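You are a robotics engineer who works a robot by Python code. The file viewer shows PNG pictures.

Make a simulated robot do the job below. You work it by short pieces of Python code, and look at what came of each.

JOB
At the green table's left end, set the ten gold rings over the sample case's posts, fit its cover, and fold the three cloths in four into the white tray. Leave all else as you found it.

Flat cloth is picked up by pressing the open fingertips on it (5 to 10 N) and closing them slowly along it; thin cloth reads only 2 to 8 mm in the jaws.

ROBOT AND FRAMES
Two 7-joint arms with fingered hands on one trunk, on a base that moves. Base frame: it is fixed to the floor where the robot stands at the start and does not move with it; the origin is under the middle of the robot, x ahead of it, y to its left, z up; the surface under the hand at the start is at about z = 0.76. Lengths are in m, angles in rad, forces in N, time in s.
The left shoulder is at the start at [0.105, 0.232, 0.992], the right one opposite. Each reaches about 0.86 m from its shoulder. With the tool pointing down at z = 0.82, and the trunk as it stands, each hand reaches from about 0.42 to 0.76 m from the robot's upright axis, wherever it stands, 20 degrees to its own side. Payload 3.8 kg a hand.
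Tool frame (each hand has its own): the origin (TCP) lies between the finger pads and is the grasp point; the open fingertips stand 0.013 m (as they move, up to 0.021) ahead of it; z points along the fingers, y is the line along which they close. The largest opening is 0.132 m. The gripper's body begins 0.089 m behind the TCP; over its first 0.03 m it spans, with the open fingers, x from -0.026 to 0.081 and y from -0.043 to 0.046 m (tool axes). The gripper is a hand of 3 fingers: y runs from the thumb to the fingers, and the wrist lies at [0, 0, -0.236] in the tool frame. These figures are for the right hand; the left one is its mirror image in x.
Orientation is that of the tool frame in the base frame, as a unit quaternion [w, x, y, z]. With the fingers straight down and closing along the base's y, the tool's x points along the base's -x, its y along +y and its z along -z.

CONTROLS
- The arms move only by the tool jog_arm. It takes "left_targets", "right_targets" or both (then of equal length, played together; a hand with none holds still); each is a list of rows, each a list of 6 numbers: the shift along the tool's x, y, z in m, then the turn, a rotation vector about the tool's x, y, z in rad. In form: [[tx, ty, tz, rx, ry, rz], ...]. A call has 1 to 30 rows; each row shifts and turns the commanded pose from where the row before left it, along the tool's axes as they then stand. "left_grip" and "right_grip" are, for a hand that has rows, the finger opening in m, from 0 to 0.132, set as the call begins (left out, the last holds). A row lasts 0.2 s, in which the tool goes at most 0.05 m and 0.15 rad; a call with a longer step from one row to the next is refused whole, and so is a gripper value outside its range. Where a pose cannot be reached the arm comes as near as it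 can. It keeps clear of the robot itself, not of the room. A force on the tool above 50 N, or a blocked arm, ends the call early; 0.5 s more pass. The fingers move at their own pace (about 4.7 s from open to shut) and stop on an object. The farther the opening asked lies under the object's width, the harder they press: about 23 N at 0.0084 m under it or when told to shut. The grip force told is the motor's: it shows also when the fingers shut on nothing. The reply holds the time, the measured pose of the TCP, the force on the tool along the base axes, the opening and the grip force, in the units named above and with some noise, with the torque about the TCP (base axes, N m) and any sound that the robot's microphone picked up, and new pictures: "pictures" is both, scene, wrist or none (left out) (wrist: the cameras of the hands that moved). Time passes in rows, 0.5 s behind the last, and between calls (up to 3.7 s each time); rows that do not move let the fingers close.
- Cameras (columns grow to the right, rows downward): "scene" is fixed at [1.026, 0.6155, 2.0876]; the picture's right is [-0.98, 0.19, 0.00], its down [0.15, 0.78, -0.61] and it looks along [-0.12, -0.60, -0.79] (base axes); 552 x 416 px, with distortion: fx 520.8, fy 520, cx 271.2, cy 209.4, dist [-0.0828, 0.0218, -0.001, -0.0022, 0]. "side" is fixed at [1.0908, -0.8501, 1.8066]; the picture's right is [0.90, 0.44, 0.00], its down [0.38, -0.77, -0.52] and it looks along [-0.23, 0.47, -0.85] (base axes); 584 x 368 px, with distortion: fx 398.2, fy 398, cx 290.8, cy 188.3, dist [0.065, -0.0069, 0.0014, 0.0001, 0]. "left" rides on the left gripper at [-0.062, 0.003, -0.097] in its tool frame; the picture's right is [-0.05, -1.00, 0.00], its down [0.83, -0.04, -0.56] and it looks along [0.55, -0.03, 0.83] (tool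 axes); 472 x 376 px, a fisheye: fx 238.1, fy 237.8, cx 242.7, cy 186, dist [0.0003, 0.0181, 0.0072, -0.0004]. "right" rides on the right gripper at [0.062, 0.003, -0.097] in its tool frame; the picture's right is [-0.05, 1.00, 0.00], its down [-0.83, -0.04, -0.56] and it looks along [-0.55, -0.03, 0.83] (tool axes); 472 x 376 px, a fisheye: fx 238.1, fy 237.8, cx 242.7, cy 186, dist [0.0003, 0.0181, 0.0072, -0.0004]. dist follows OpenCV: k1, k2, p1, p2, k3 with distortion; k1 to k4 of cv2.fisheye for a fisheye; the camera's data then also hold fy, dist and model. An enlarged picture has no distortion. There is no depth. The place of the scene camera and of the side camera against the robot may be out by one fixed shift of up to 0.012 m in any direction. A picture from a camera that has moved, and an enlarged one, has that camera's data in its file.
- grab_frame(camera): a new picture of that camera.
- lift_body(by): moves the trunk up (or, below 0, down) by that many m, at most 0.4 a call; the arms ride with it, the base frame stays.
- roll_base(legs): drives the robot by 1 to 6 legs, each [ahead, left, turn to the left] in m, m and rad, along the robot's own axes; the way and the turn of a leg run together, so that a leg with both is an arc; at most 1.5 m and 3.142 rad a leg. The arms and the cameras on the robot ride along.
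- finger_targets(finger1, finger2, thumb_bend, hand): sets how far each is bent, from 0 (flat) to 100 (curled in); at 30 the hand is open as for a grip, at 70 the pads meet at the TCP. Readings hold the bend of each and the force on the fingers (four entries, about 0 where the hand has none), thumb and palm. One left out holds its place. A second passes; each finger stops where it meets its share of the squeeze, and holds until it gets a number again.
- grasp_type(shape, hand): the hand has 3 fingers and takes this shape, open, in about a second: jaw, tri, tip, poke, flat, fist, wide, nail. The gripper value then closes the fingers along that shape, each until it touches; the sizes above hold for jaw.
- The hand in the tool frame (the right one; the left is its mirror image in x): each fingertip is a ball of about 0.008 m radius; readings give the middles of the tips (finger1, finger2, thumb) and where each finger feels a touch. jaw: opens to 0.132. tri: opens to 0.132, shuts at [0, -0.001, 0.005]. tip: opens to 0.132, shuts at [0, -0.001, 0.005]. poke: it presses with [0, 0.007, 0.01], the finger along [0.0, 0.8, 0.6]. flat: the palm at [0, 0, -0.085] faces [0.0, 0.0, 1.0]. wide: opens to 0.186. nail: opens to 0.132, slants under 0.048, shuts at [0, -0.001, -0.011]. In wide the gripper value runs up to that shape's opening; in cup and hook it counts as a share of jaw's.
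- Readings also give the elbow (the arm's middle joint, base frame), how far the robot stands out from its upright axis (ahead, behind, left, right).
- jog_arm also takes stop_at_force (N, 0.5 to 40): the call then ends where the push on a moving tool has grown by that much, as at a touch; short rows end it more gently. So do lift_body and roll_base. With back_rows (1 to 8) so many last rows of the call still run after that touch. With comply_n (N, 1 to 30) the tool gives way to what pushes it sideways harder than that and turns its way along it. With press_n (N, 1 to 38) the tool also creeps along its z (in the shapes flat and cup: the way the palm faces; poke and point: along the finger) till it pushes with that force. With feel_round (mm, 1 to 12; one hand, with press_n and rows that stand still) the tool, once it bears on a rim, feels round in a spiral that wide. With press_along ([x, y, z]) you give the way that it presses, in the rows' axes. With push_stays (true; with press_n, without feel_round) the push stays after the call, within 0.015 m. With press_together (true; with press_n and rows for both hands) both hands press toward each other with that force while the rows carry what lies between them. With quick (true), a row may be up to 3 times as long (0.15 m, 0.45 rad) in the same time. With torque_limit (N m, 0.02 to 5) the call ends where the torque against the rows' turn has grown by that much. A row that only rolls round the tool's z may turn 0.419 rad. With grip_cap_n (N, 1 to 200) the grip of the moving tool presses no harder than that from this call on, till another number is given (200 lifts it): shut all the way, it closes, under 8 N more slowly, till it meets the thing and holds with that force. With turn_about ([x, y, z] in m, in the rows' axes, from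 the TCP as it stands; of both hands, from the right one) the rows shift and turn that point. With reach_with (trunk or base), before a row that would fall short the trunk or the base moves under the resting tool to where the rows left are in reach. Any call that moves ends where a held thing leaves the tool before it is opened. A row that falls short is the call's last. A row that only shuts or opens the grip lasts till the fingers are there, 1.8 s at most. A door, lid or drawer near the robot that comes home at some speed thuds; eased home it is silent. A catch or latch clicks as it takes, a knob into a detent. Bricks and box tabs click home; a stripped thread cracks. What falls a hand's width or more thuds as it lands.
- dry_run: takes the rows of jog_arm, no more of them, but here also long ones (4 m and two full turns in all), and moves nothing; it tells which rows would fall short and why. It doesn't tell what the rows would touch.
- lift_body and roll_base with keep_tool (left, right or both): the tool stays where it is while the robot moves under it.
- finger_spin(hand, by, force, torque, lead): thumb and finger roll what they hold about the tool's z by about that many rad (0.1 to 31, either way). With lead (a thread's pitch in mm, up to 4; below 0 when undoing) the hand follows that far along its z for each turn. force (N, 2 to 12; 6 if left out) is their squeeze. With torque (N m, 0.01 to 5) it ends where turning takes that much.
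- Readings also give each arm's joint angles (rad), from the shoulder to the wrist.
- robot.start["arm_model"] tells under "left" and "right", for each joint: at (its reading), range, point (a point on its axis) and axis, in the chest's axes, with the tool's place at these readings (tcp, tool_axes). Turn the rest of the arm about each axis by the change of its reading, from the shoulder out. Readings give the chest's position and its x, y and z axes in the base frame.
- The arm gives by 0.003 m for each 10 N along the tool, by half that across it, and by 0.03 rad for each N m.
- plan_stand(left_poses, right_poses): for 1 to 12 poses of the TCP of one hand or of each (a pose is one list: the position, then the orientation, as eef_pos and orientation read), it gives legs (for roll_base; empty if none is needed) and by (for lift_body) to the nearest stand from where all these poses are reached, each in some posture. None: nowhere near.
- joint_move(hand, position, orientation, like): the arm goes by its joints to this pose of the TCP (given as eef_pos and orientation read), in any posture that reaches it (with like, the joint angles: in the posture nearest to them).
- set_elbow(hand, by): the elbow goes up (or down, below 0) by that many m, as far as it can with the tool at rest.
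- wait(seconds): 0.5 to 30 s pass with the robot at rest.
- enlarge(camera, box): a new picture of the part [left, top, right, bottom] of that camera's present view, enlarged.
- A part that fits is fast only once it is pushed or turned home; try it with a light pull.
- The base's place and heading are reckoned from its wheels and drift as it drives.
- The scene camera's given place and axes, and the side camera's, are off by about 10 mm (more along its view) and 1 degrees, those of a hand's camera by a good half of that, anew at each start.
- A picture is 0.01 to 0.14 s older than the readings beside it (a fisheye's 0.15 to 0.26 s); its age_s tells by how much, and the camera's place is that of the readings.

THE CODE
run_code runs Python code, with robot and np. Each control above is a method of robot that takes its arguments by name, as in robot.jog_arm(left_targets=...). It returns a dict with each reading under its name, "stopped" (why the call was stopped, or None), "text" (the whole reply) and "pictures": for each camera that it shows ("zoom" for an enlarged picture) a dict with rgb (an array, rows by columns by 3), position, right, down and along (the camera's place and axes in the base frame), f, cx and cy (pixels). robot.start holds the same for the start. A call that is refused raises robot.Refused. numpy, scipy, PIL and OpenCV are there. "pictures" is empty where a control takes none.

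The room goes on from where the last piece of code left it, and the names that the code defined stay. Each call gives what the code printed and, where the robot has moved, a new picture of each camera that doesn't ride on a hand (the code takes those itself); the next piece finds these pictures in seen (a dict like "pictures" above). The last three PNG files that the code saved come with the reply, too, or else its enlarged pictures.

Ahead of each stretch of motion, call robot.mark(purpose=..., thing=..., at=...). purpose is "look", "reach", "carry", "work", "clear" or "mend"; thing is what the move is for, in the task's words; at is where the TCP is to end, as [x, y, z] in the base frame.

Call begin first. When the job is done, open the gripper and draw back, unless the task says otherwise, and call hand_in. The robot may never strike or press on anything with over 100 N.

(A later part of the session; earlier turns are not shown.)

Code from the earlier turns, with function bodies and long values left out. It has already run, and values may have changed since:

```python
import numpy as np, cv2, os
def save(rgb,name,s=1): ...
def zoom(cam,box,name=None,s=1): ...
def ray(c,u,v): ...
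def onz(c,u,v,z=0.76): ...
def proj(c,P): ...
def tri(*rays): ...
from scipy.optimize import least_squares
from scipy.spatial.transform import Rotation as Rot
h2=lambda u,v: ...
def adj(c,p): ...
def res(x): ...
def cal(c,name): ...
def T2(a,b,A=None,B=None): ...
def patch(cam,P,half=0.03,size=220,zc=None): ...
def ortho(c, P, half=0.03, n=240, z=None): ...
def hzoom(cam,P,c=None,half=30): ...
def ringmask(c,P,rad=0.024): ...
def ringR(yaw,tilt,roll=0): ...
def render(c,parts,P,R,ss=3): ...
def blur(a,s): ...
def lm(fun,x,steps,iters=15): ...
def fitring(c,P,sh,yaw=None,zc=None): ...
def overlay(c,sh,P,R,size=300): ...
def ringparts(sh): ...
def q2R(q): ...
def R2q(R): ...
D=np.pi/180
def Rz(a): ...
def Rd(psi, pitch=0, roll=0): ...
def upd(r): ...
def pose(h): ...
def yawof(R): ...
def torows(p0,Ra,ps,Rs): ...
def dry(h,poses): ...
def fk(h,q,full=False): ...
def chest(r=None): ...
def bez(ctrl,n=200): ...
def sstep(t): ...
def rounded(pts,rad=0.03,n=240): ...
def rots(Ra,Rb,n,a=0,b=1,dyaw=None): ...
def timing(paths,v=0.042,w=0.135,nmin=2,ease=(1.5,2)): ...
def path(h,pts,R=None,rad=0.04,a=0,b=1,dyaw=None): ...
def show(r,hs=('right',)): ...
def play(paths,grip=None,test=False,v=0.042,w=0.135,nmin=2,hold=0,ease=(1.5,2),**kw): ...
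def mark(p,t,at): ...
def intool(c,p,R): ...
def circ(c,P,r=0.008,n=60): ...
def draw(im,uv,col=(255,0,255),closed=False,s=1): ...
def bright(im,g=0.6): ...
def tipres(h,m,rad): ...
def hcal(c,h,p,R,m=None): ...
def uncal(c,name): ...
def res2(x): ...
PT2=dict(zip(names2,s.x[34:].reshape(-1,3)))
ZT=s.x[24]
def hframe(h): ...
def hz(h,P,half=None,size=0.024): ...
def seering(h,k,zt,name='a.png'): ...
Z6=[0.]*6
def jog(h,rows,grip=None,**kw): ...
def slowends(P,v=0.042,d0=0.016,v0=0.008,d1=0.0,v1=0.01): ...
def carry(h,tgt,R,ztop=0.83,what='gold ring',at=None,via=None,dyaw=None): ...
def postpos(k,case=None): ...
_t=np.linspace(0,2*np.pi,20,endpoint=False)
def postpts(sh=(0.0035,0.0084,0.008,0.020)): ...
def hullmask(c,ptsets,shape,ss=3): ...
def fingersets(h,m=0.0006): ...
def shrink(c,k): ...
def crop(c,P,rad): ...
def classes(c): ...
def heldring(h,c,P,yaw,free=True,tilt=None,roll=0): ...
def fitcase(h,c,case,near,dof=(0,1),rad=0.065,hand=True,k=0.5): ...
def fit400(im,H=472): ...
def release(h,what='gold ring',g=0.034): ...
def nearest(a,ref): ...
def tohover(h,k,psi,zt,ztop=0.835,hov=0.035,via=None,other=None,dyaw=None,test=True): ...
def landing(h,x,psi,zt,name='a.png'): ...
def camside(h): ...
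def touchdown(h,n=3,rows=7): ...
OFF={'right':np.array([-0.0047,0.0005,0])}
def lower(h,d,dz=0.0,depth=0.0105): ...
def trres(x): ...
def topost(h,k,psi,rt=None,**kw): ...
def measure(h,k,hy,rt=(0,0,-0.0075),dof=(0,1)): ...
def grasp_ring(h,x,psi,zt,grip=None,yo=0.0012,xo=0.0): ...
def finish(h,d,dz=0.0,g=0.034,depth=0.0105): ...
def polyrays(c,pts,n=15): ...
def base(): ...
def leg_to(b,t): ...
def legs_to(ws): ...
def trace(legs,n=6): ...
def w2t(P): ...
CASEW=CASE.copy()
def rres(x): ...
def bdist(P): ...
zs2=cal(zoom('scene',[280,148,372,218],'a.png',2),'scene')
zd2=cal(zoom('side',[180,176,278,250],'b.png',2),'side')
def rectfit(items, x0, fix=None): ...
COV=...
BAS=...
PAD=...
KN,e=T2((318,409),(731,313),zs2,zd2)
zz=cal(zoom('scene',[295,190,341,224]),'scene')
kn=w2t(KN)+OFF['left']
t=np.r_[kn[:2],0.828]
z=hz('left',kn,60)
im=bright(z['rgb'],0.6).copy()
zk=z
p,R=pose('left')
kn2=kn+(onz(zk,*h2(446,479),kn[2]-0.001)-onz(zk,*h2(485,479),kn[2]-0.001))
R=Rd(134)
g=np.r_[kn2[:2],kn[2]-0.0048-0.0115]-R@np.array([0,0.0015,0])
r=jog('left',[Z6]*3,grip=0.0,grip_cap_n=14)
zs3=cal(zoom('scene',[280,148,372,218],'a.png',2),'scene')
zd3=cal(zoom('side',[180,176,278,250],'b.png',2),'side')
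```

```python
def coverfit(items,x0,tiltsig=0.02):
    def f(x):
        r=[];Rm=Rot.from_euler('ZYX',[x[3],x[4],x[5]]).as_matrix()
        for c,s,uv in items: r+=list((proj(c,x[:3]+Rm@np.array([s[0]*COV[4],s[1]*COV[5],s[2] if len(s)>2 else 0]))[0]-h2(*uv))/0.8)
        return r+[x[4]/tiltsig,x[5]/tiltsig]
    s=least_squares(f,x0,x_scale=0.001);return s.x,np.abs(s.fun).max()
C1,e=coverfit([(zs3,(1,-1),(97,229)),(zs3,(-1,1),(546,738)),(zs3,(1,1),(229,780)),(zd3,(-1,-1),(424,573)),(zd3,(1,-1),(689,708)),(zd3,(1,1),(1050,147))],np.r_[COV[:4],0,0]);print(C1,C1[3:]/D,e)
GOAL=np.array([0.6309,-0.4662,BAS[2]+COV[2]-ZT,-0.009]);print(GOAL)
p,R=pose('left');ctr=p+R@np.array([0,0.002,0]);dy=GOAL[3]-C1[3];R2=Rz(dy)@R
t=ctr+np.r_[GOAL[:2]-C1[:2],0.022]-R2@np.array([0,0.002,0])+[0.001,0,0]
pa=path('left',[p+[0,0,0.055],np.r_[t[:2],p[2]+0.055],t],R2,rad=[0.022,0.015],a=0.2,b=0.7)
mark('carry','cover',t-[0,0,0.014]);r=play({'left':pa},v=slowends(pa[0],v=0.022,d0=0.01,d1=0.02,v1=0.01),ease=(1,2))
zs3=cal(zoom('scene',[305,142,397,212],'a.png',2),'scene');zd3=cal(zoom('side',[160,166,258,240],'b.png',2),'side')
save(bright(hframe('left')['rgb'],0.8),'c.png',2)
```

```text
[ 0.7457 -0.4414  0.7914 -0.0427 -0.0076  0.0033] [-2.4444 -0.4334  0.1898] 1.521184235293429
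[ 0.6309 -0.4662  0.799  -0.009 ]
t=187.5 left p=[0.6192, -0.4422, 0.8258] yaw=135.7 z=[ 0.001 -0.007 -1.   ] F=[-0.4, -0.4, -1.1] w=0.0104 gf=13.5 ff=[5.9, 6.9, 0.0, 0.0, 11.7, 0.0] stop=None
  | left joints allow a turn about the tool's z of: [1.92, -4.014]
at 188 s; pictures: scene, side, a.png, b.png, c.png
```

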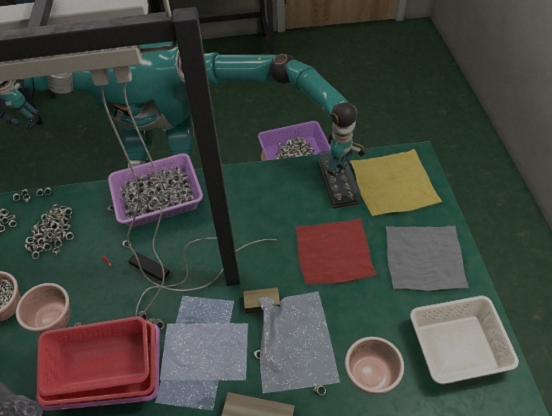

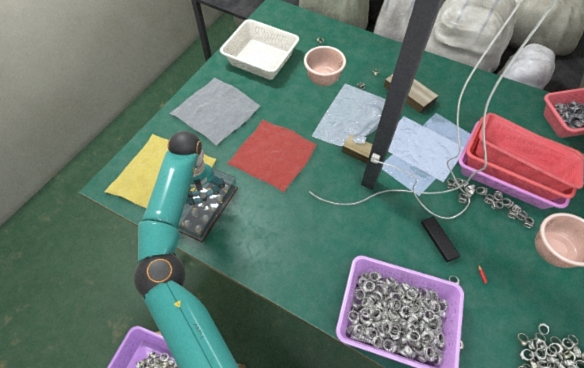

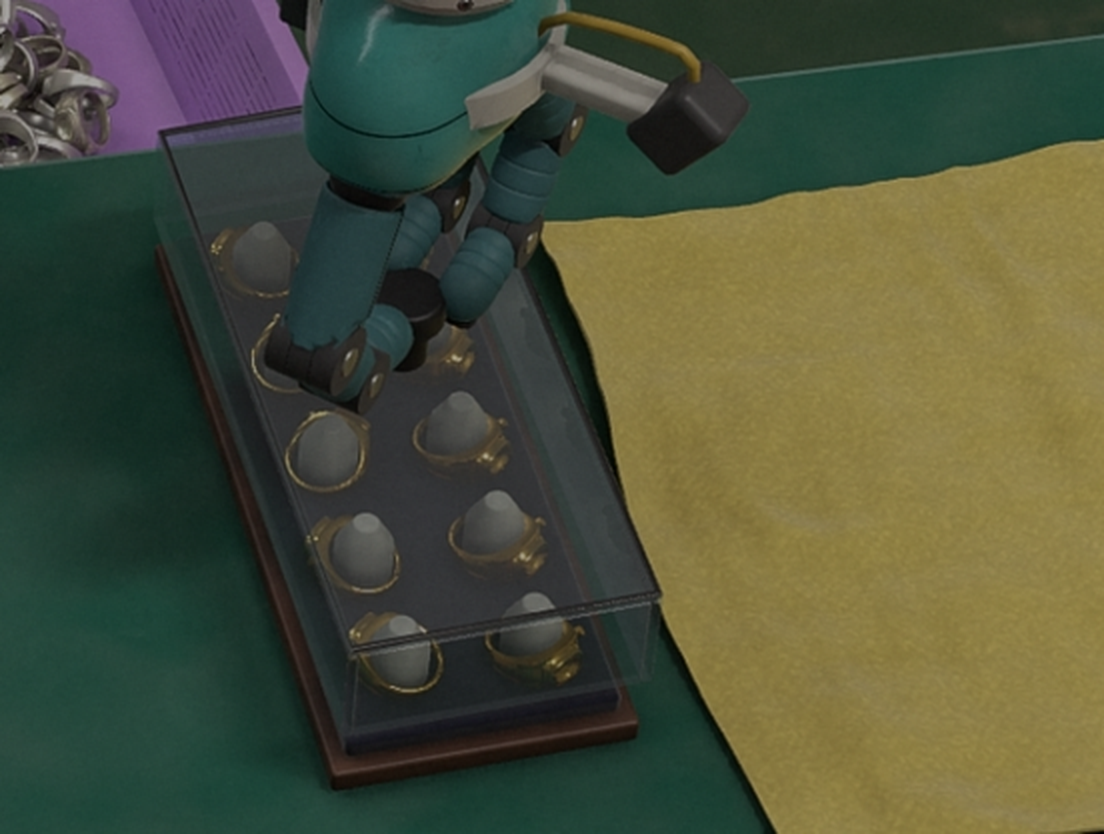

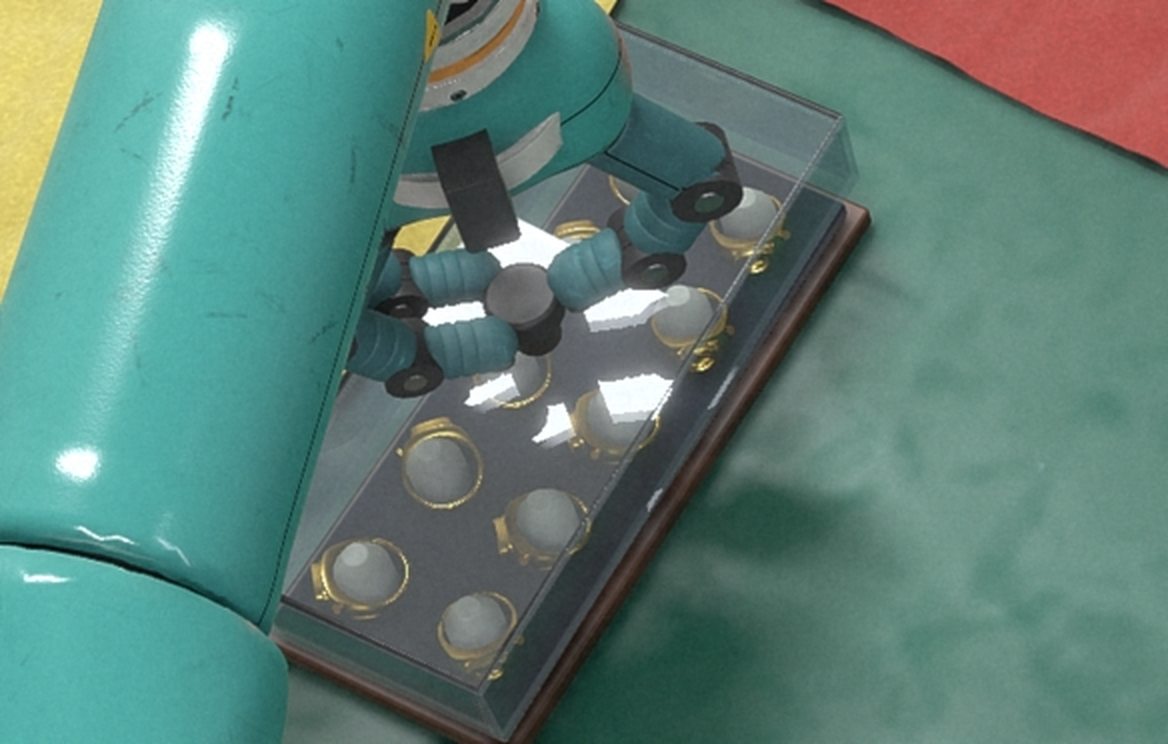

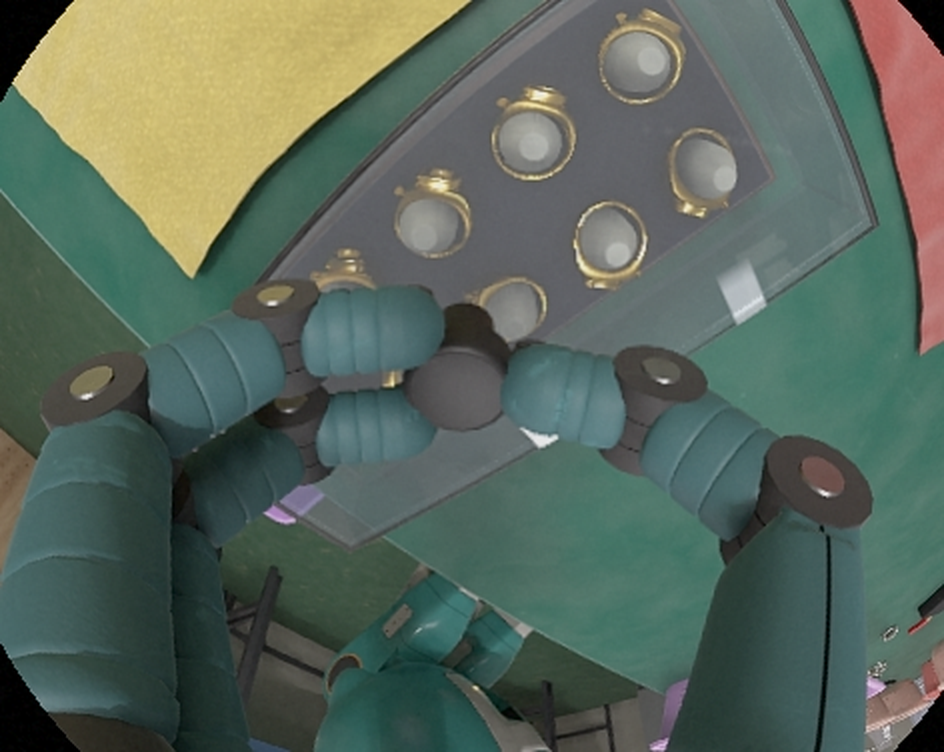

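```python
C2,e=coverfit([(zs3,(1,-1),(159,132)),(zs3,(-1,1),(661,595)),(zs3,(1,1),(351,650)),(zd3,(1,1),(841,115)),(zd3,(1,-1),(478,692)),(zd3,(0,0,0.0257),(519,294)),(zs3,(-1,1,-0.0356),(652,678)),(zd3,(1,1,-0.0356),(858,183)),(zd3,(1,-1,-0.0356),(502,738))],np.r_[GOAL[:2],0.813,0,0,0],0.05);print(C2,C2[3:]/D,e)
Rm=Rot.from_euler('ZYX',C2[3:]).as_matrix();bot=C2[:3]+Rm@np.array([0,0,-0.0356]);print('bottom centre',bot,(bot[:2]-GOAL[:2])*1000,'yaw err',(C2[3]-GOAL[3])/D)
for c,s,uv in[(zs3,(-1,1),(638,722)),(zs3,(1,1),(332,776)),(zs3,(1,-1),(156,247)),(zd3,(1,1),(870,211))]:print(proj(c,BAS[:3]+Rz(BAS[3])@np.array([s[0]*BAS[4],s[1]*BAS[5],0]))[0]*2+.5-uv)
p,R=pose('left');zh=hz('left',w2t(GOAL[:3])+OFF['left']+[0.02,0.085,0],70);save(bright(zh['rgb'],0.9),'a.png',2)
```

```text
[ 0.6303 -0.4673  0.8131  0.0031  0.0124  0.0226] [0.1792 0.7108 1.2974] 3.0331638563555785
bottom centre [ 0.6298 -0.4665  0.7775] [-1.0762 -0.3069] yaw err 0.6948384929234492
[-0.3336 -0.7509]
[-1.3641 -1.5212]
[-2.6526  0.0256]
[-0.6373 -1.0507]
at 188 s; pictures: a.png
```

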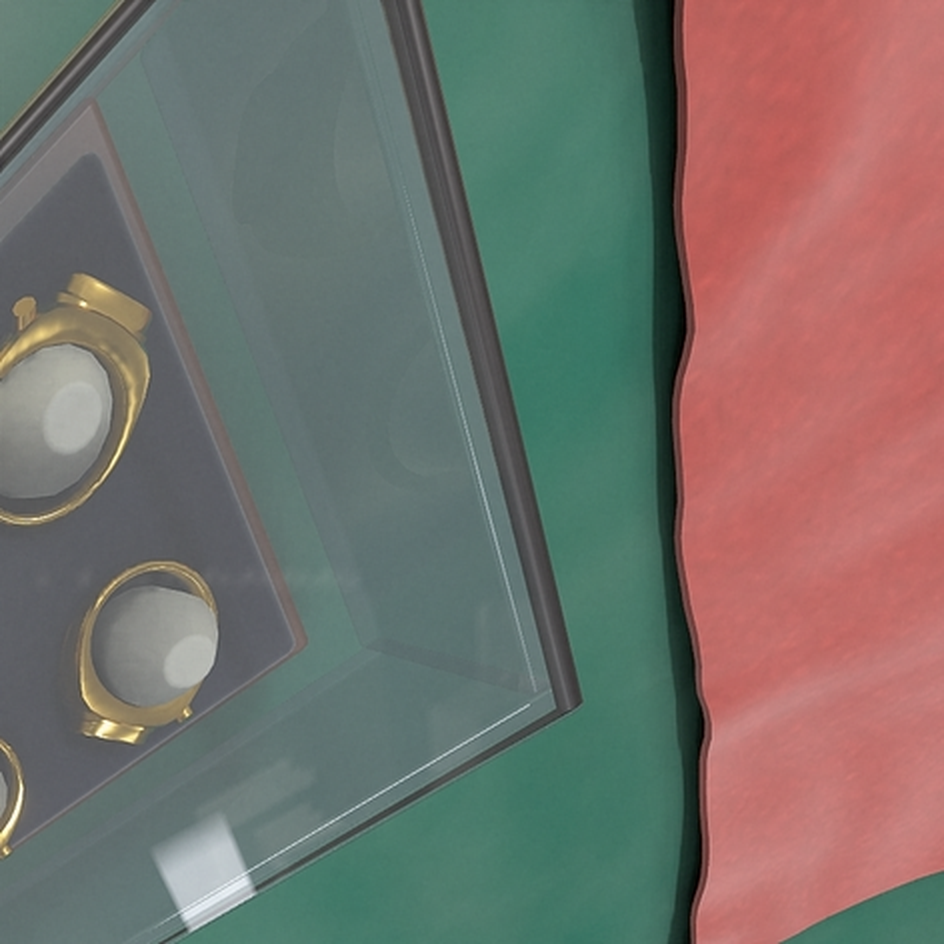

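```python
p,R=pose('left');Rc=Rz(GOAL[3])@Rm.T
piv=p+R@np.array([0,0.002,0])+np.array([0,0,0.0115+0.0048-0.0257-0.0356])
p1=piv+Rc@(p-piv)+np.r_[GOAL[:2]-bot[:2],0]
pa=path('left',[p1-[0,0,0.004],p1-[0,0,0.018]],Rc@R,rad=0.003,b=0.3)
mark('work','cover',p1-[0,0,0.014]);r=play({'left':pa},v=0.003,ease=(1,1),stop_at_force=5);print('went down',p[2]-r['left_eef_pos'][2],r['left_ft_torque'])
zs4=cal(zoom('scene',[305,142,397,212],'a.png',2),'scene');zd4=cal(zoom('side',[160,176,258,250],'b.png',2),'side')
```

```text
t=189.8 left p=[0.62, -0.4405, 0.8112] yaw=135.2 z=[ 0.015 -0.021 -1.   ] F=[-0.5, -0.3, 0.5] w=0.0109 gf=13.8 ff=[7.2, 9.6, 0.0, 0.1, 13.4, 0.1] stop=stopped in row 8 (left hand): the force on the tool changed by as much as was asked; the commanded pose now lies on the row's line, as far along as the tool got
  | left joints allow a turn about the tool's z of: [1.745, -4.014] | stopped in row 8 (left hand): the force on the tool changed by as much as was asked; the commanded pose now lies on the row's line, as far along as the tool got
went down 0.014599999999999946 [0.06, -0.09, 0.0]
at 190 s; pictures: scene, side, a.png, b.png
```

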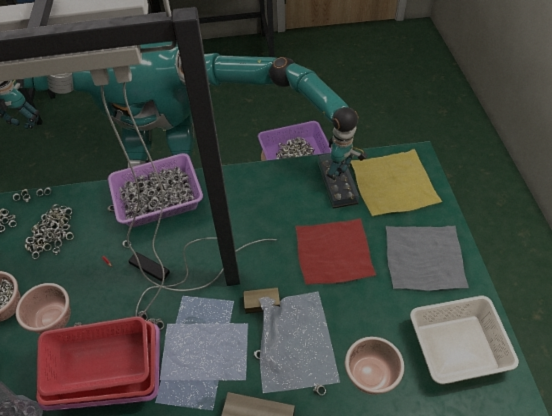

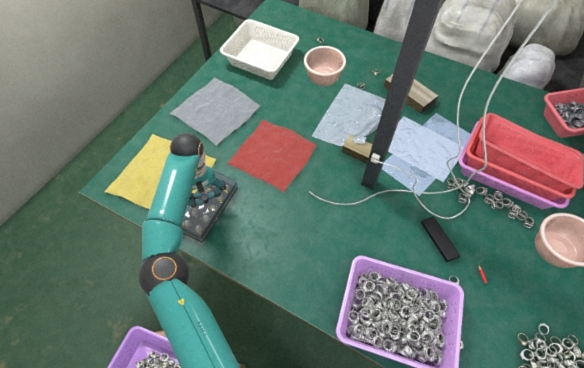

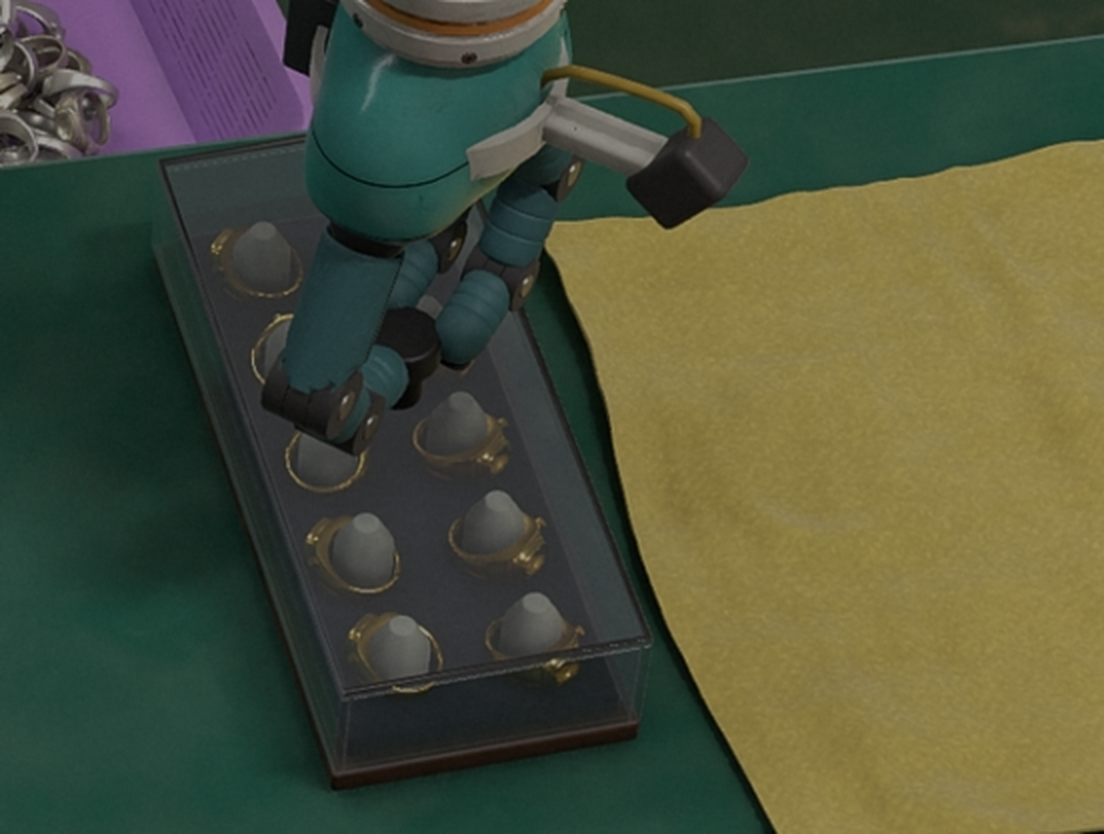

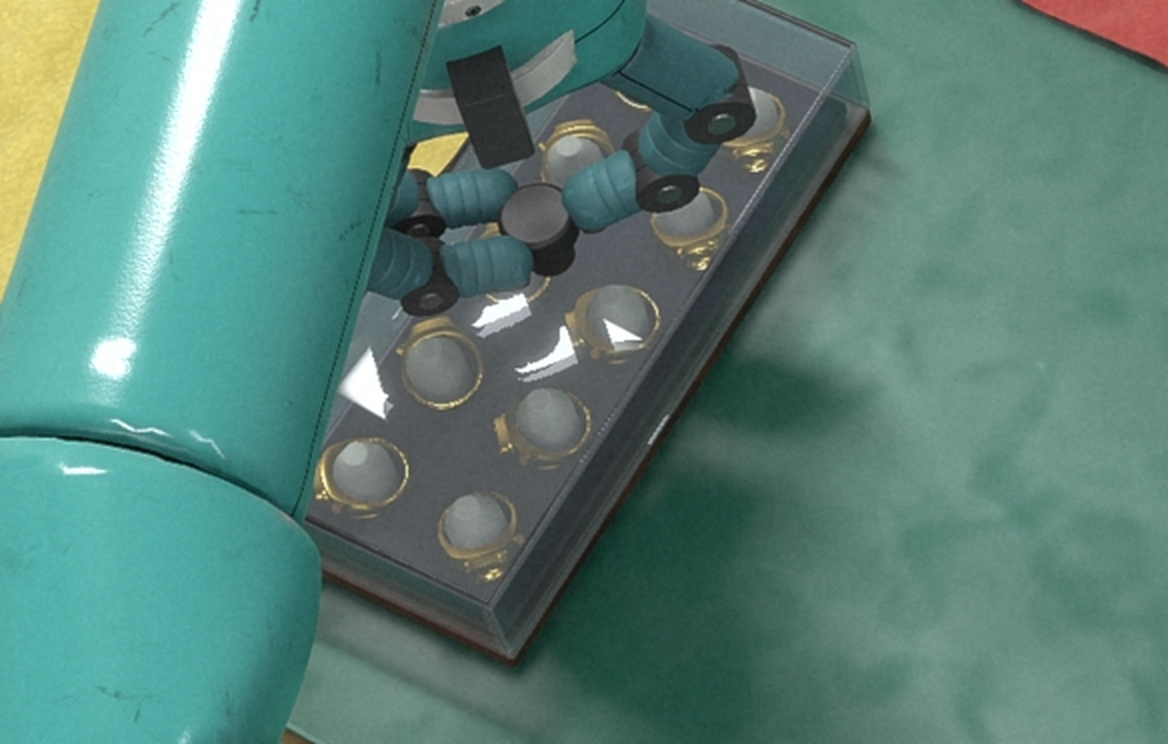

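```python
C3,e=coverfit([(zs4,(1,-1),(158,161)),(zs4,(-1,1),(653,642)),(zs4,(1,1),(342,695)),(zd4,(1,1),(855,42)),(zd4,(1,-1),(493,611)),(zd4,(0,0,0.0257),(535,212))],np.r_[GOAL[:2],0.8,0,0,0],0.05);print(C3,C3[3:]/D,e,(C3[:3]-GOAL[:3])*1000)
z0=pose('left')[0][2]
mark('work','cover',pose('left')[0])
r=jog('left',[Z6]*7,press_n=12);print(z0-r['left_eef_pos'][2],r['left_fingertips'],r.get('left_touch'))
zs5=cal(zoom('scene',[305,142,397,212],'a.png',2),'scene')
```

```text
[ 0.6314 -0.466   0.7982  0.0005 -0.0096  0.0019] [ 0.0265 -0.5472  0.1061] 2.8280135976368115 [ 0.5299  0.232  -0.7627]
t=191.4 left p=[0.62, -0.4408, 0.8092] yaw=135.3 z=[ 0.015 -0.017 -1.   ] F=[-1.7, 0.7, 11.5] w=0.0127 gf=13.6 ff=[8.0, 9.5, 0.0, 0.0, 16.1, 0.0] stop=None
  | left joints allow a turn about the tool's z of: [1.745, -4.014]
0.0020000000000000018 [[-0.0122, 0.011, -0.0124], [0.0122, 0.0124, -0.0122], [0.0004, -0.0155, -0.0122]] [[-0.0074, 0.0087, -0.0119], [0.0079, 0.0075, -0.0106], [0.0001, -0.0096, -0.0131]]
at 191 s; pictures: scene, side, a.png
```

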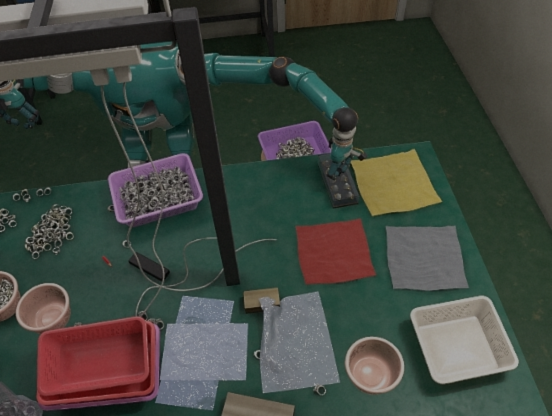

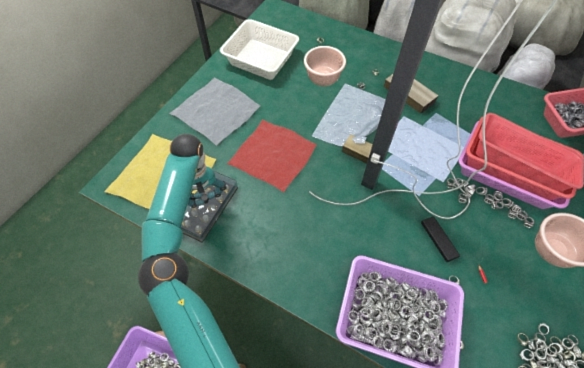

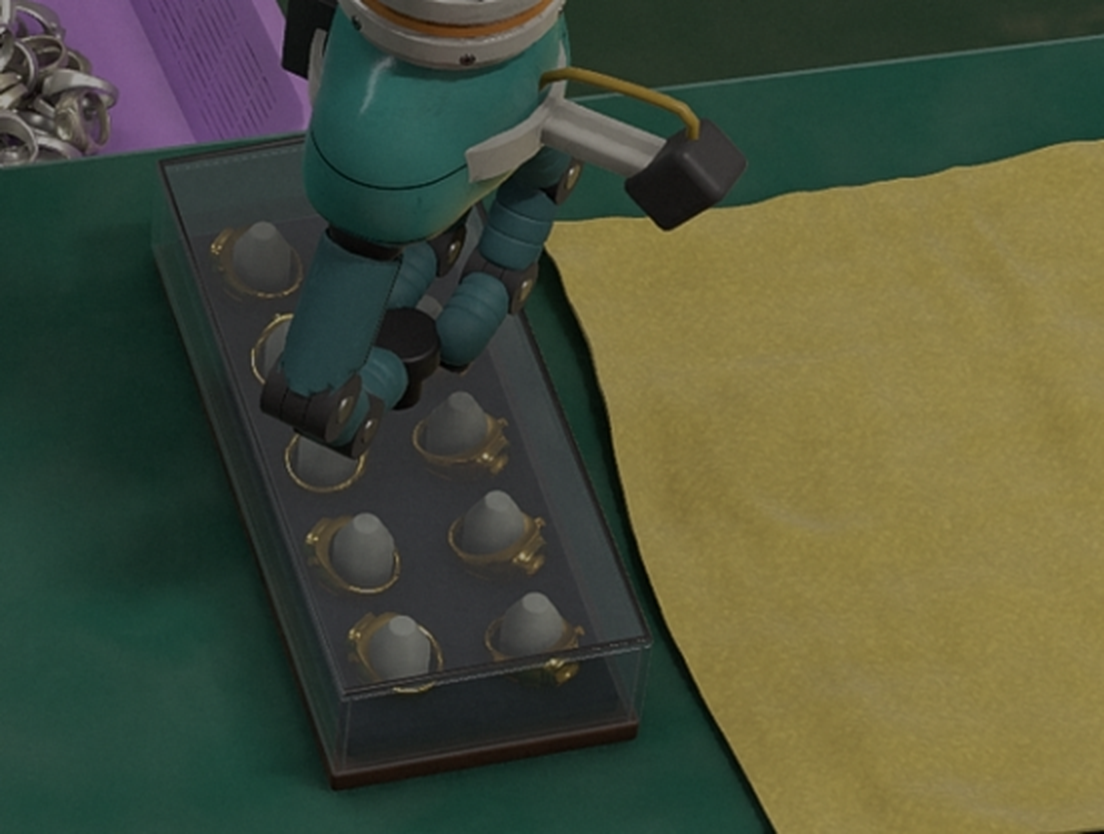

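```python
p,R=pose('left');b=base();Rb=Rz(b[2]);t=Rb@np.array([0.37,0.20,0.96])+[b[0],b[1],0]
mark('clear','cover',t)
r=jog('left',[[0,0,-0.002,0,0,0],Z6],grip=0.034)
p,R=pose('left');pa=path('left',[p+[0,0,0.08],t],Rd(b[2]/D+90),rad=0.05,a=0.15)
if play({'left':pa},test=True): r=play({'left':pa})
zz=cal(zoom('scene',[305,148,397,218],'a.png',2),'scene');zz2=cal(zoom('side',[160,170,258,244],'b.png',2),'side')
zc1=cal(zoom('scene',[285,140,480,300],'c.png',2),'scene')
```

```text
t=192.3 left p=[0.6199, -0.4409, 0.8056] yaw=135.2 z=[ 0.016 -0.024 -1.   ] F=[-0.6, -0.4, 0.2] w=0.0197 gf=0.1 ff=[0.0, 0.0, 0.1, 0.0, 0.1, 0.0] stop=None
  | left joints allow a turn about the tool's z of: [1.745, -4.014]
16 rows: every row is in reach
t=196.2 left p=[1.0987, -0.6118, 0.9595] yaw=168.6 z=[-0.002 -0.002 -1.   ] F=[-0.6, -0.2, 0.0] w=0.033 gf=0.0 ff=[0.0, 0.0, 0.0, 0.1, 0.0, 0.1] stop=None
  | left joints allow a turn about the tool's z of: [4.363, -1.571]
at 196 s; pictures: scene, side, a.png, b.png, c.png
```

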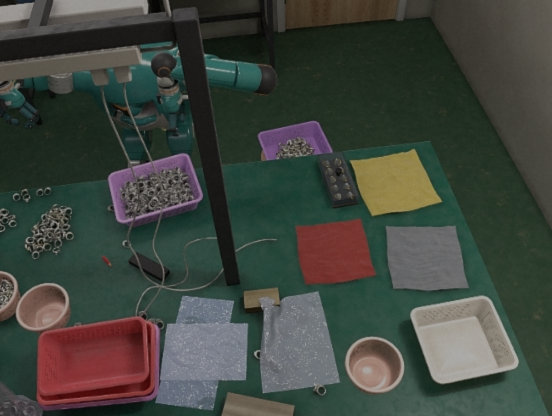

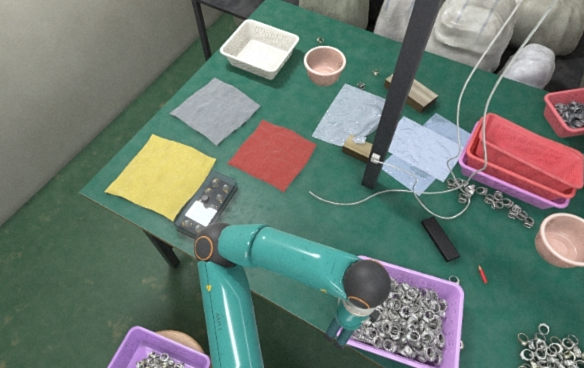

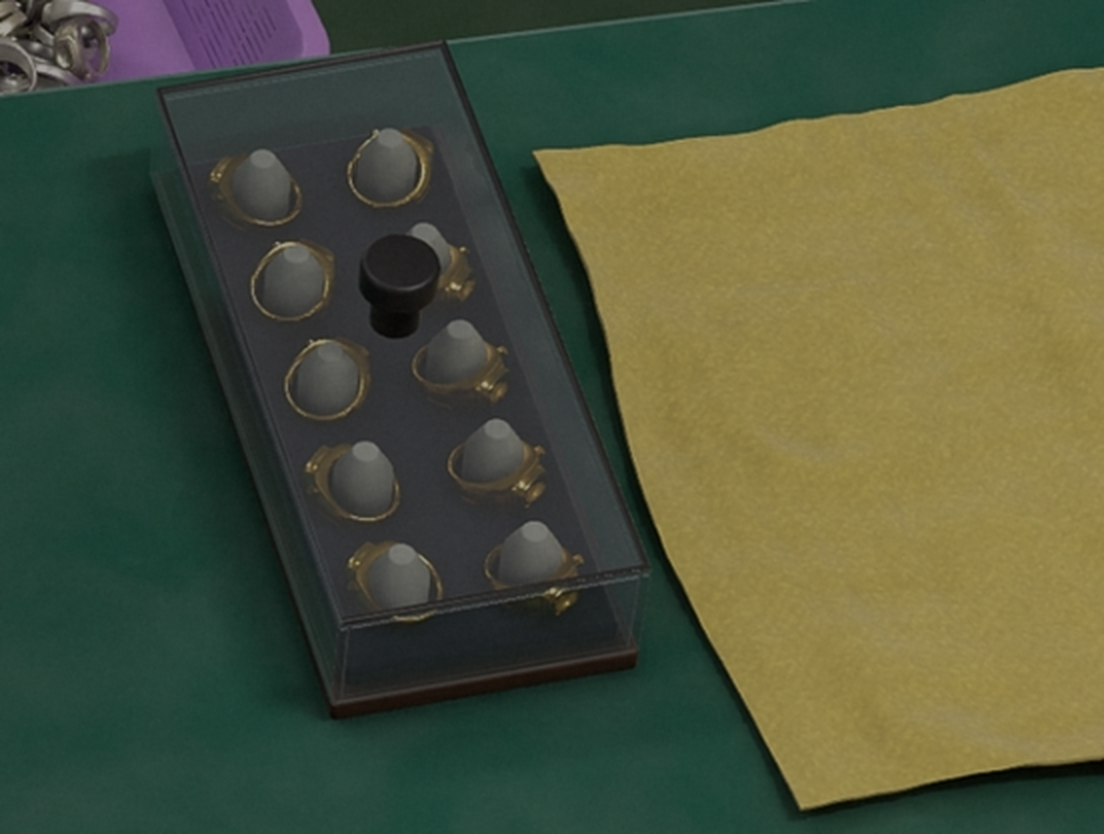

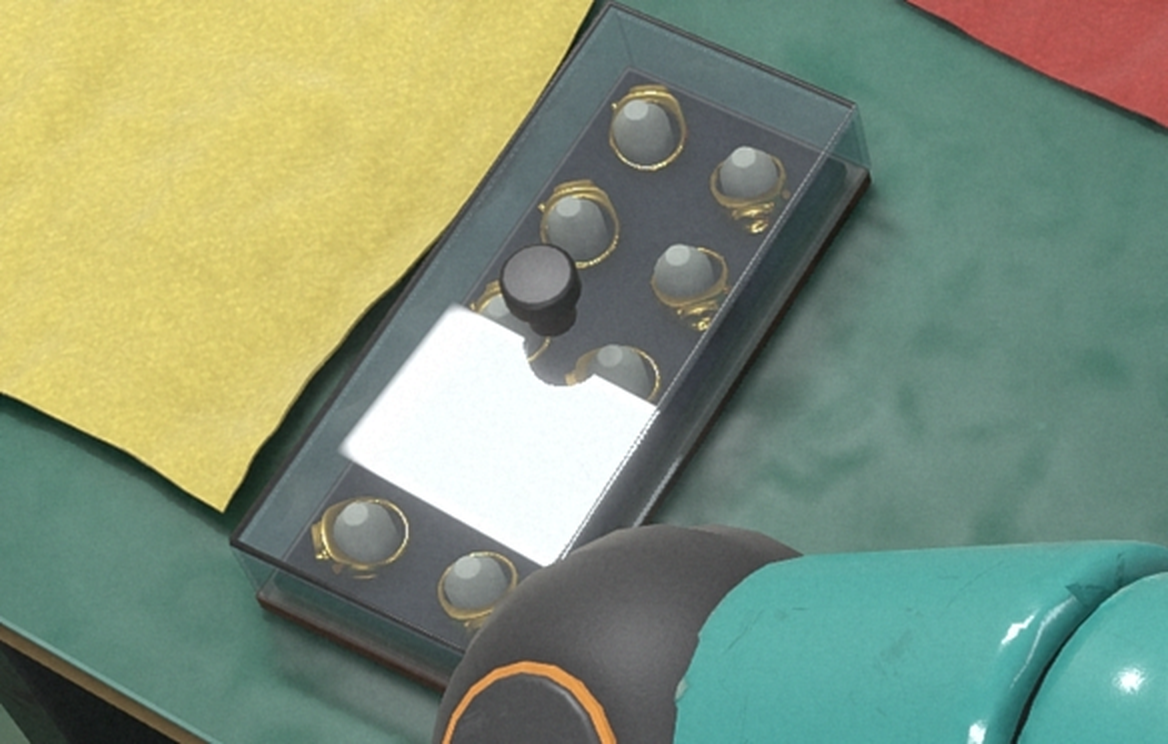

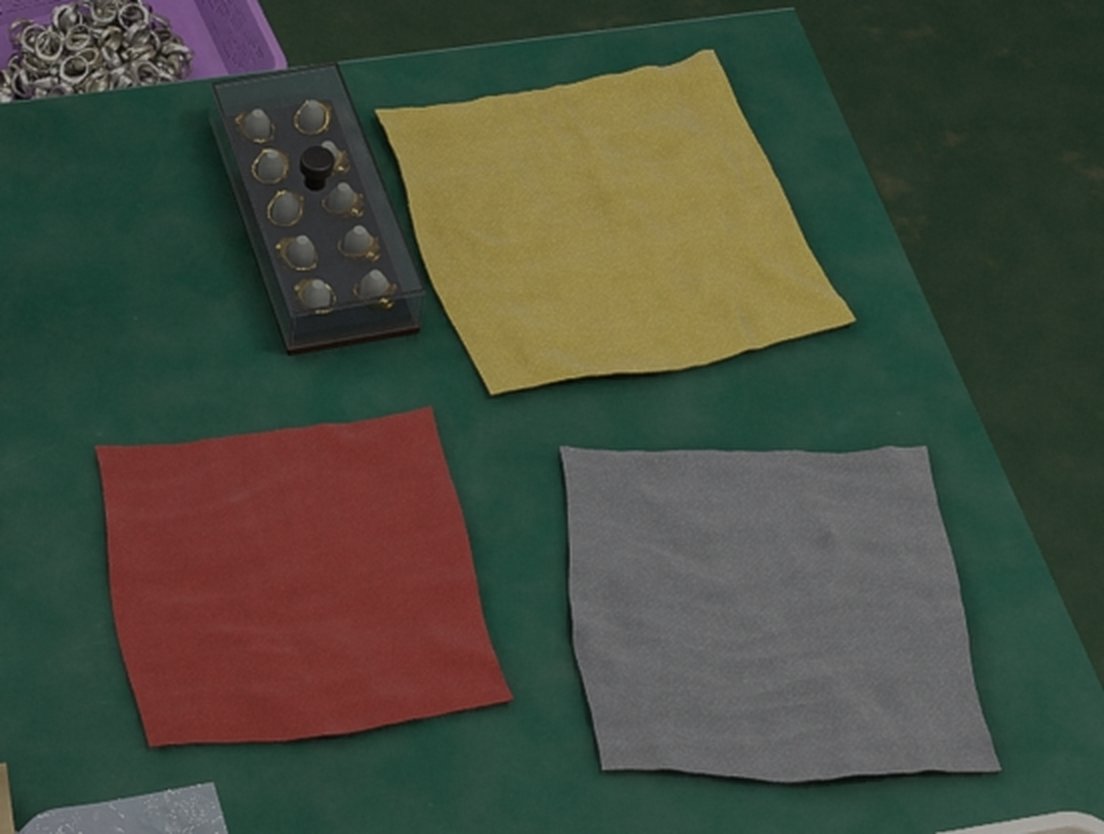

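```python
CL={}
for k,pts in{'Y':[(713,49),(856,321),(491,395),(375,109)],'G':[(927,446),(1001,770),(602,769),(560,446)],'R':[(431,406),(513,700),(149,746),(95,446)]}.items():
    C=np.array([onz(zc1,*h2(*uv),ZT+0.005) for uv in pts]);c=C.mean(0);u=(C[3]+C[2]-C[0]-C[1])/2;v=(C[1]+C[2]-C[0]-C[3])/2
    ang=(np.arctan2(u[1],u[0])+np.arctan2(-v[0],v[1]))/2/D;CL[k]=dict(C=C,c=c,ang=ang,a=np.linalg.norm(u),b=np.linalg.norm(v));print(k,c,ang,CL[k]['a'],CL[k]['b'])
def vdry(stand,seqs):
    b=base();Rv=Rz(b[2]-stand[2]);a={}
    for h,seq in seqs.items():
        ps_=[Rv@(np.array(P,float)-[stand[0],stand[1],0])+[b[0],b[1],0] for P,_ in seq];Rs=[Rv@R for _,R in seq]
        a[h+'_targets']=torows(*pose(h),ps_,Rs)
    t=robot.dry_run(**a)['text'];return ' '.join(l for l in t.split('\n') if 'fingertips at' not in l)[:420]
def foldseq(k,lay=-1):
    c=CL[k];u=Rz(c['ang']*D)[:,0];v=Rz(c['ang']*D)[:,1];hw=c['b']/2-0.035;ps_=c['ang']+90;out={}
    for h,s in(('left',1),('right',-1)):
        P=c['c']+s*hw*v;Z=lambda P,z:np.r_[P[:2],z]
        out[h]=[(Z(P,0.86),Rd(ps_)),(Z(P,0.77),Rd(ps_)),(Z(P-lay*0.03*u,0.90),Rd(ps_)),(Z(P+lay*0.08*u,0.775),Rd(ps_)),(Z(P+lay*0.08*u,0.84),Rd(ps_))]
    m=c['c']+lay*0.045*u
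    out['left']+=[(Z(m,0.84),Rd(ps_-90)),(Z(m,0.77),Rd(ps_-90)),(Z(m,0.95),Rd(ps_-90)),([0.52,0.167,0.95],Rd(88)),([0.44,0.167,0.78],Rd(88))]
    out['right']+=[(Z(P-0.12*v,0.93),Rd(ps_))]*5
    return out
for st in[(0.0,-0.36,-0.05),(0.02,-0.25,-0.05),(0.05,-0.2,-0.05)]:
    for k in'YGR': print(st,k,vdry(st,foldseq(k)))
```

```text
Y [ 0.4419 -0.4313  0.7606] 0.4821830063499515 0.23995873883427937 0.24595682208956343
G [ 0.4507 -0.1269  0.7606] -12.879778099276454 0.22002490351096168 0.22209315157951978
R [ 0.7131 -0.2086  0.7606] -4.47554005896797 0.20957354677299495 0.21105563672986893
(0.0, -0.36, -0.05) Y every row is in reach
(0.0, -0.36, -0.05) G every row is in reach
(0.0, -0.36, -0.05) R left hand would fall short: row 3 (row 3: the arm is stretched; short by 0.055 m and 0.0 rad; another posture of the arm reaches the last pose; with reach_with the robot looks for a place from which the rows are in reach) right hand would fall short: row 1, 2, 3, 4, 5, 6, 7, 8, 9, 10 (row 1: the arm is stretched; short by 0.088 m and 0.262 rad; no clear posture reaches the last pose from here; it does with the base 0
(0.02, -0.25, -0.05) Y every row is in reach
(0.02, -0.25, -0.05) G every row is in reach
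(0.02, -0.25, -0.05) R left hand would fall short: row 3 (row 3: the arm is stretched; short by 0.032 m and 0.0 rad; another posture of the arm reaches the last pose; with reach_with the robot looks for a place from which the rows are in reach) right hand would fall short: row 1, 2, 3, 4 (row 1: the arm is stretched; short by 0.017 m and 0.052 rad; another posture of the arm reaches the last pose; with reach_with the robot looks for a plac
(0.05, -0.2, -0.05) Y every row is in reach
(0.05, -0.2, -0.05) G left hand would fall short: row 4, 5 (row 4: joint 4, 6 at its end (1 is at the shoulder); short by 0.015 m and 0.0 rad; another posture of the arm reaches the last pose; with reach_with the robot looks for a place from which the rows are in reach)
(0.05, -0.2, -0.05) R right hand would fall short: row 3 (row 3: the arm is stretched; short by 0.012 m and 0.0 rad; another posture of the arm reaches the last pose; with reach_with the robot looks for a place from which the rows are in reach)
at 196 s; pictures: scene, side
```

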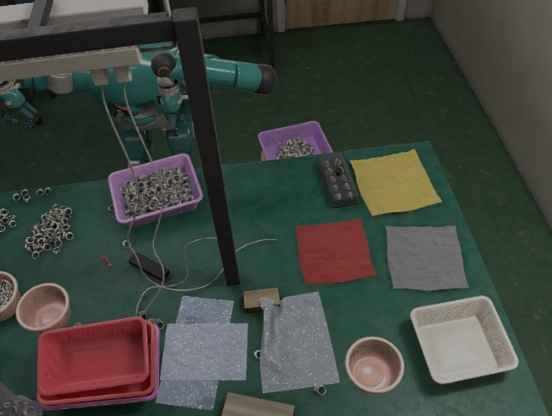

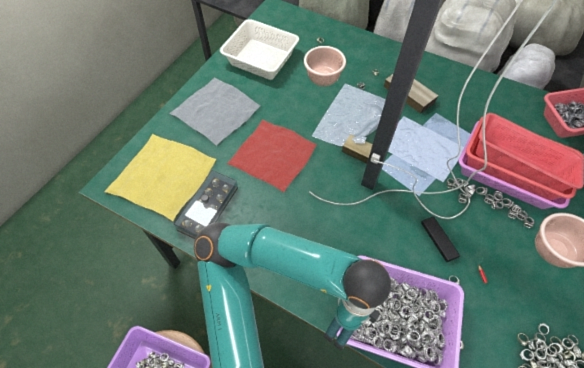

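```python
L=legs_to([(1.16,-1.40,79*D),(0.64,-1.50,79*D),(-0.08,-0.93,6*D),(0.01,-0.225,-3*D)]);print(np.round(L,3));trace(L,4)
mark('reach','yellow cloth',CL['Y']['c'])
r=upd(robot.roll_base(legs=L));show(r,('left','right'));print(base(),r['stands out'])
gR=hframe('right');gL=hframe('left');save(bright(gR['rgb'],0.9),'a.png',2);save(bright(gL['rgb'],0.9),'b.png',2)
```

```text
[[-0.394 -0.01  -0.   ]
 [-0.197  0.491  0.   ]
 [-0.156  0.971 -1.274]
 [ 0.109  0.703 -0.157]]
[ 1.21 -1.11] 79; [ 1.19 -1.21] 79; [ 1.18 -1.3 ] 79; [ 1.16 -1.4 ] 79; 
[ 1.03 -1.43] 79; [ 0.9  -1.45] 79; [ 0.77 -1.48] 79; [ 0.64 -1.5 ] 79; 
[ 0.4  -1.45] 61; [ 0.19 -1.33] 43; [ 0.02 -1.15] 24; [-0.08 -0.93] 6; 
[-0.07 -0.75] 4; [-0.05 -0.58] 2; [-0.02 -0.4 ] -1; [ 0.01 -0.22] -3; 
t=217.3 left p=[0.4341, -0.0902, 0.9591] yaw=85.2 z=[-0.003  0.    -1.   ] F=[-0.1, 0.6, -0.1] w=0.033 gf=0.1 ff=[0.0, 0.0, 0.0, 0.1, 0.0, 0.0] stop=None
t=217.3 right p=[0.3791, -0.5925, 0.97] yaw=-14.4 z=[ 0.002 -0.002 -1.   ] F=[0.3, -0.2, -0.1] w=0.023 gf=0.0 ff=[0.0, 0.1, 0.0, 0.0, 0.1, 0.1] stop=None
  | cut short: leg 3
[ 0.0519 -0.2662 -0.076 ] [0.44, 0.29, 0.54, 0.59]
at 217 s; pictures: scene, side, a.png, b.png
```

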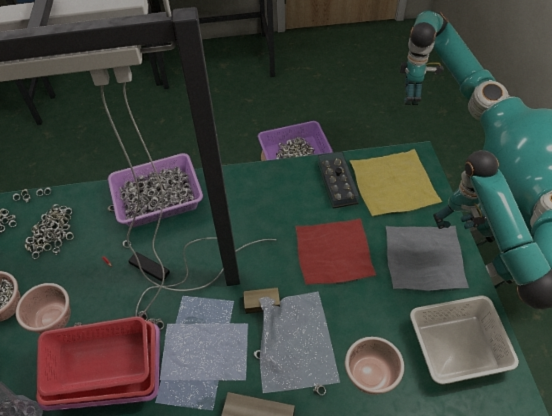

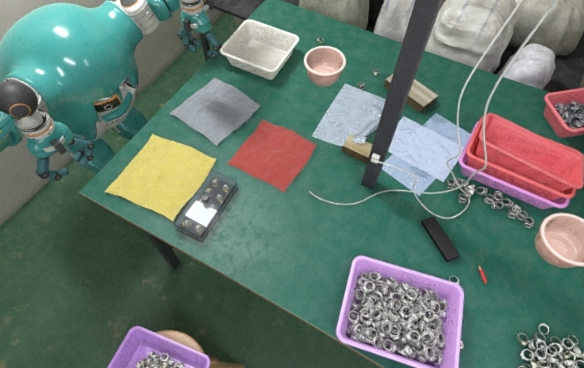

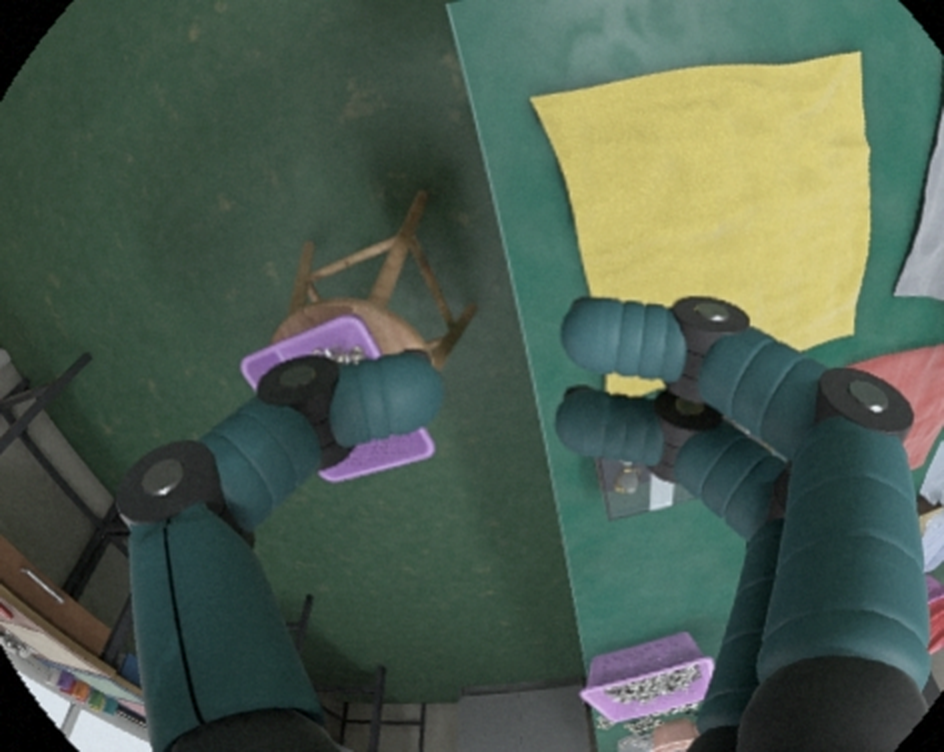

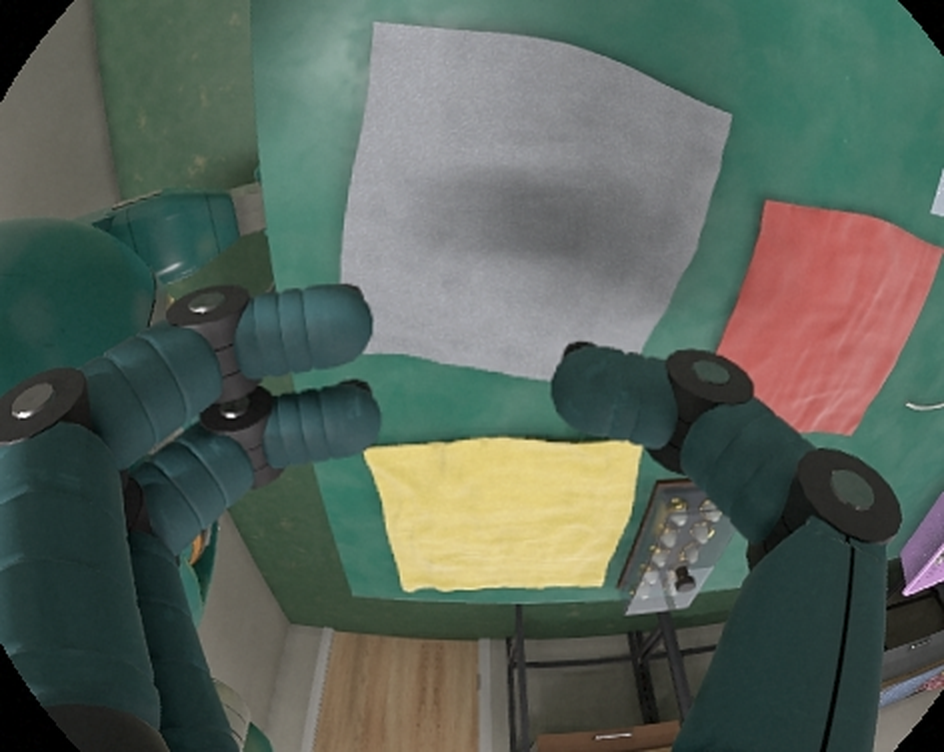

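```python
zc_=ZT+0.005
prs={'right':[(CL['Y']['C'][0],(529,99)),(CL['Y']['C'][1],(861,51)),(CL['Y']['C'][2],(854,335)),(CL['G']['C'][3],(894,295)),(PT2['T'],(446,5))],
'left':[(CL['G']['C'][1],(373,22)),(CL['G']['C'][2],(732,114)),(CL['R']['C'][1],(765,200)),(CL['Y']['C'][1],(363,449)),(CL['Y']['C'][0],(404,591)),(CL['Y']['C'][3],(603,587))]}
c_=np.array([0.45,-0.25,0]);DRH={}
for h,g in(('right',gR),('left',gL)):
    zt_=ZT+(0.002 if h=='left' else 0)
    W=np.array([a for a,b in prs[h]]);Tt=np.array([onz(g,*h2(*b),a[2]-ZT+zt_) for a,b in prs[h]]);print(h,((Tt-W)[:,:2]*1000).round().tolist())
    s_=least_squares(lambda x:(((W-c_)@Rz(x[2]).T+c_+[x[0],x[1],0])-Tt)[:,:2].ravel(),[0,0,0]);DRH[h]=s_.x;print(s_.x,np.abs(s_.fun).max())
```

```text
right [[13.0, 2.0], [17.0, 4.0], [19.0, -0.0], [16.0, -2.0], [12.0, 0.0]]
[ 0.0172  0.0001 -0.0129] 0.0024149666512649492
left [[11.0, 3.0], [8.0, -0.0], [8.0, -1.0], [9.0, 8.0], [6.0, 17.0], [3.0, 12.0]]
[ 0.0076  0.0066 -0.0136] 0.008841172830114319
at 217 s; pictures: none, as the robot has not moved
```

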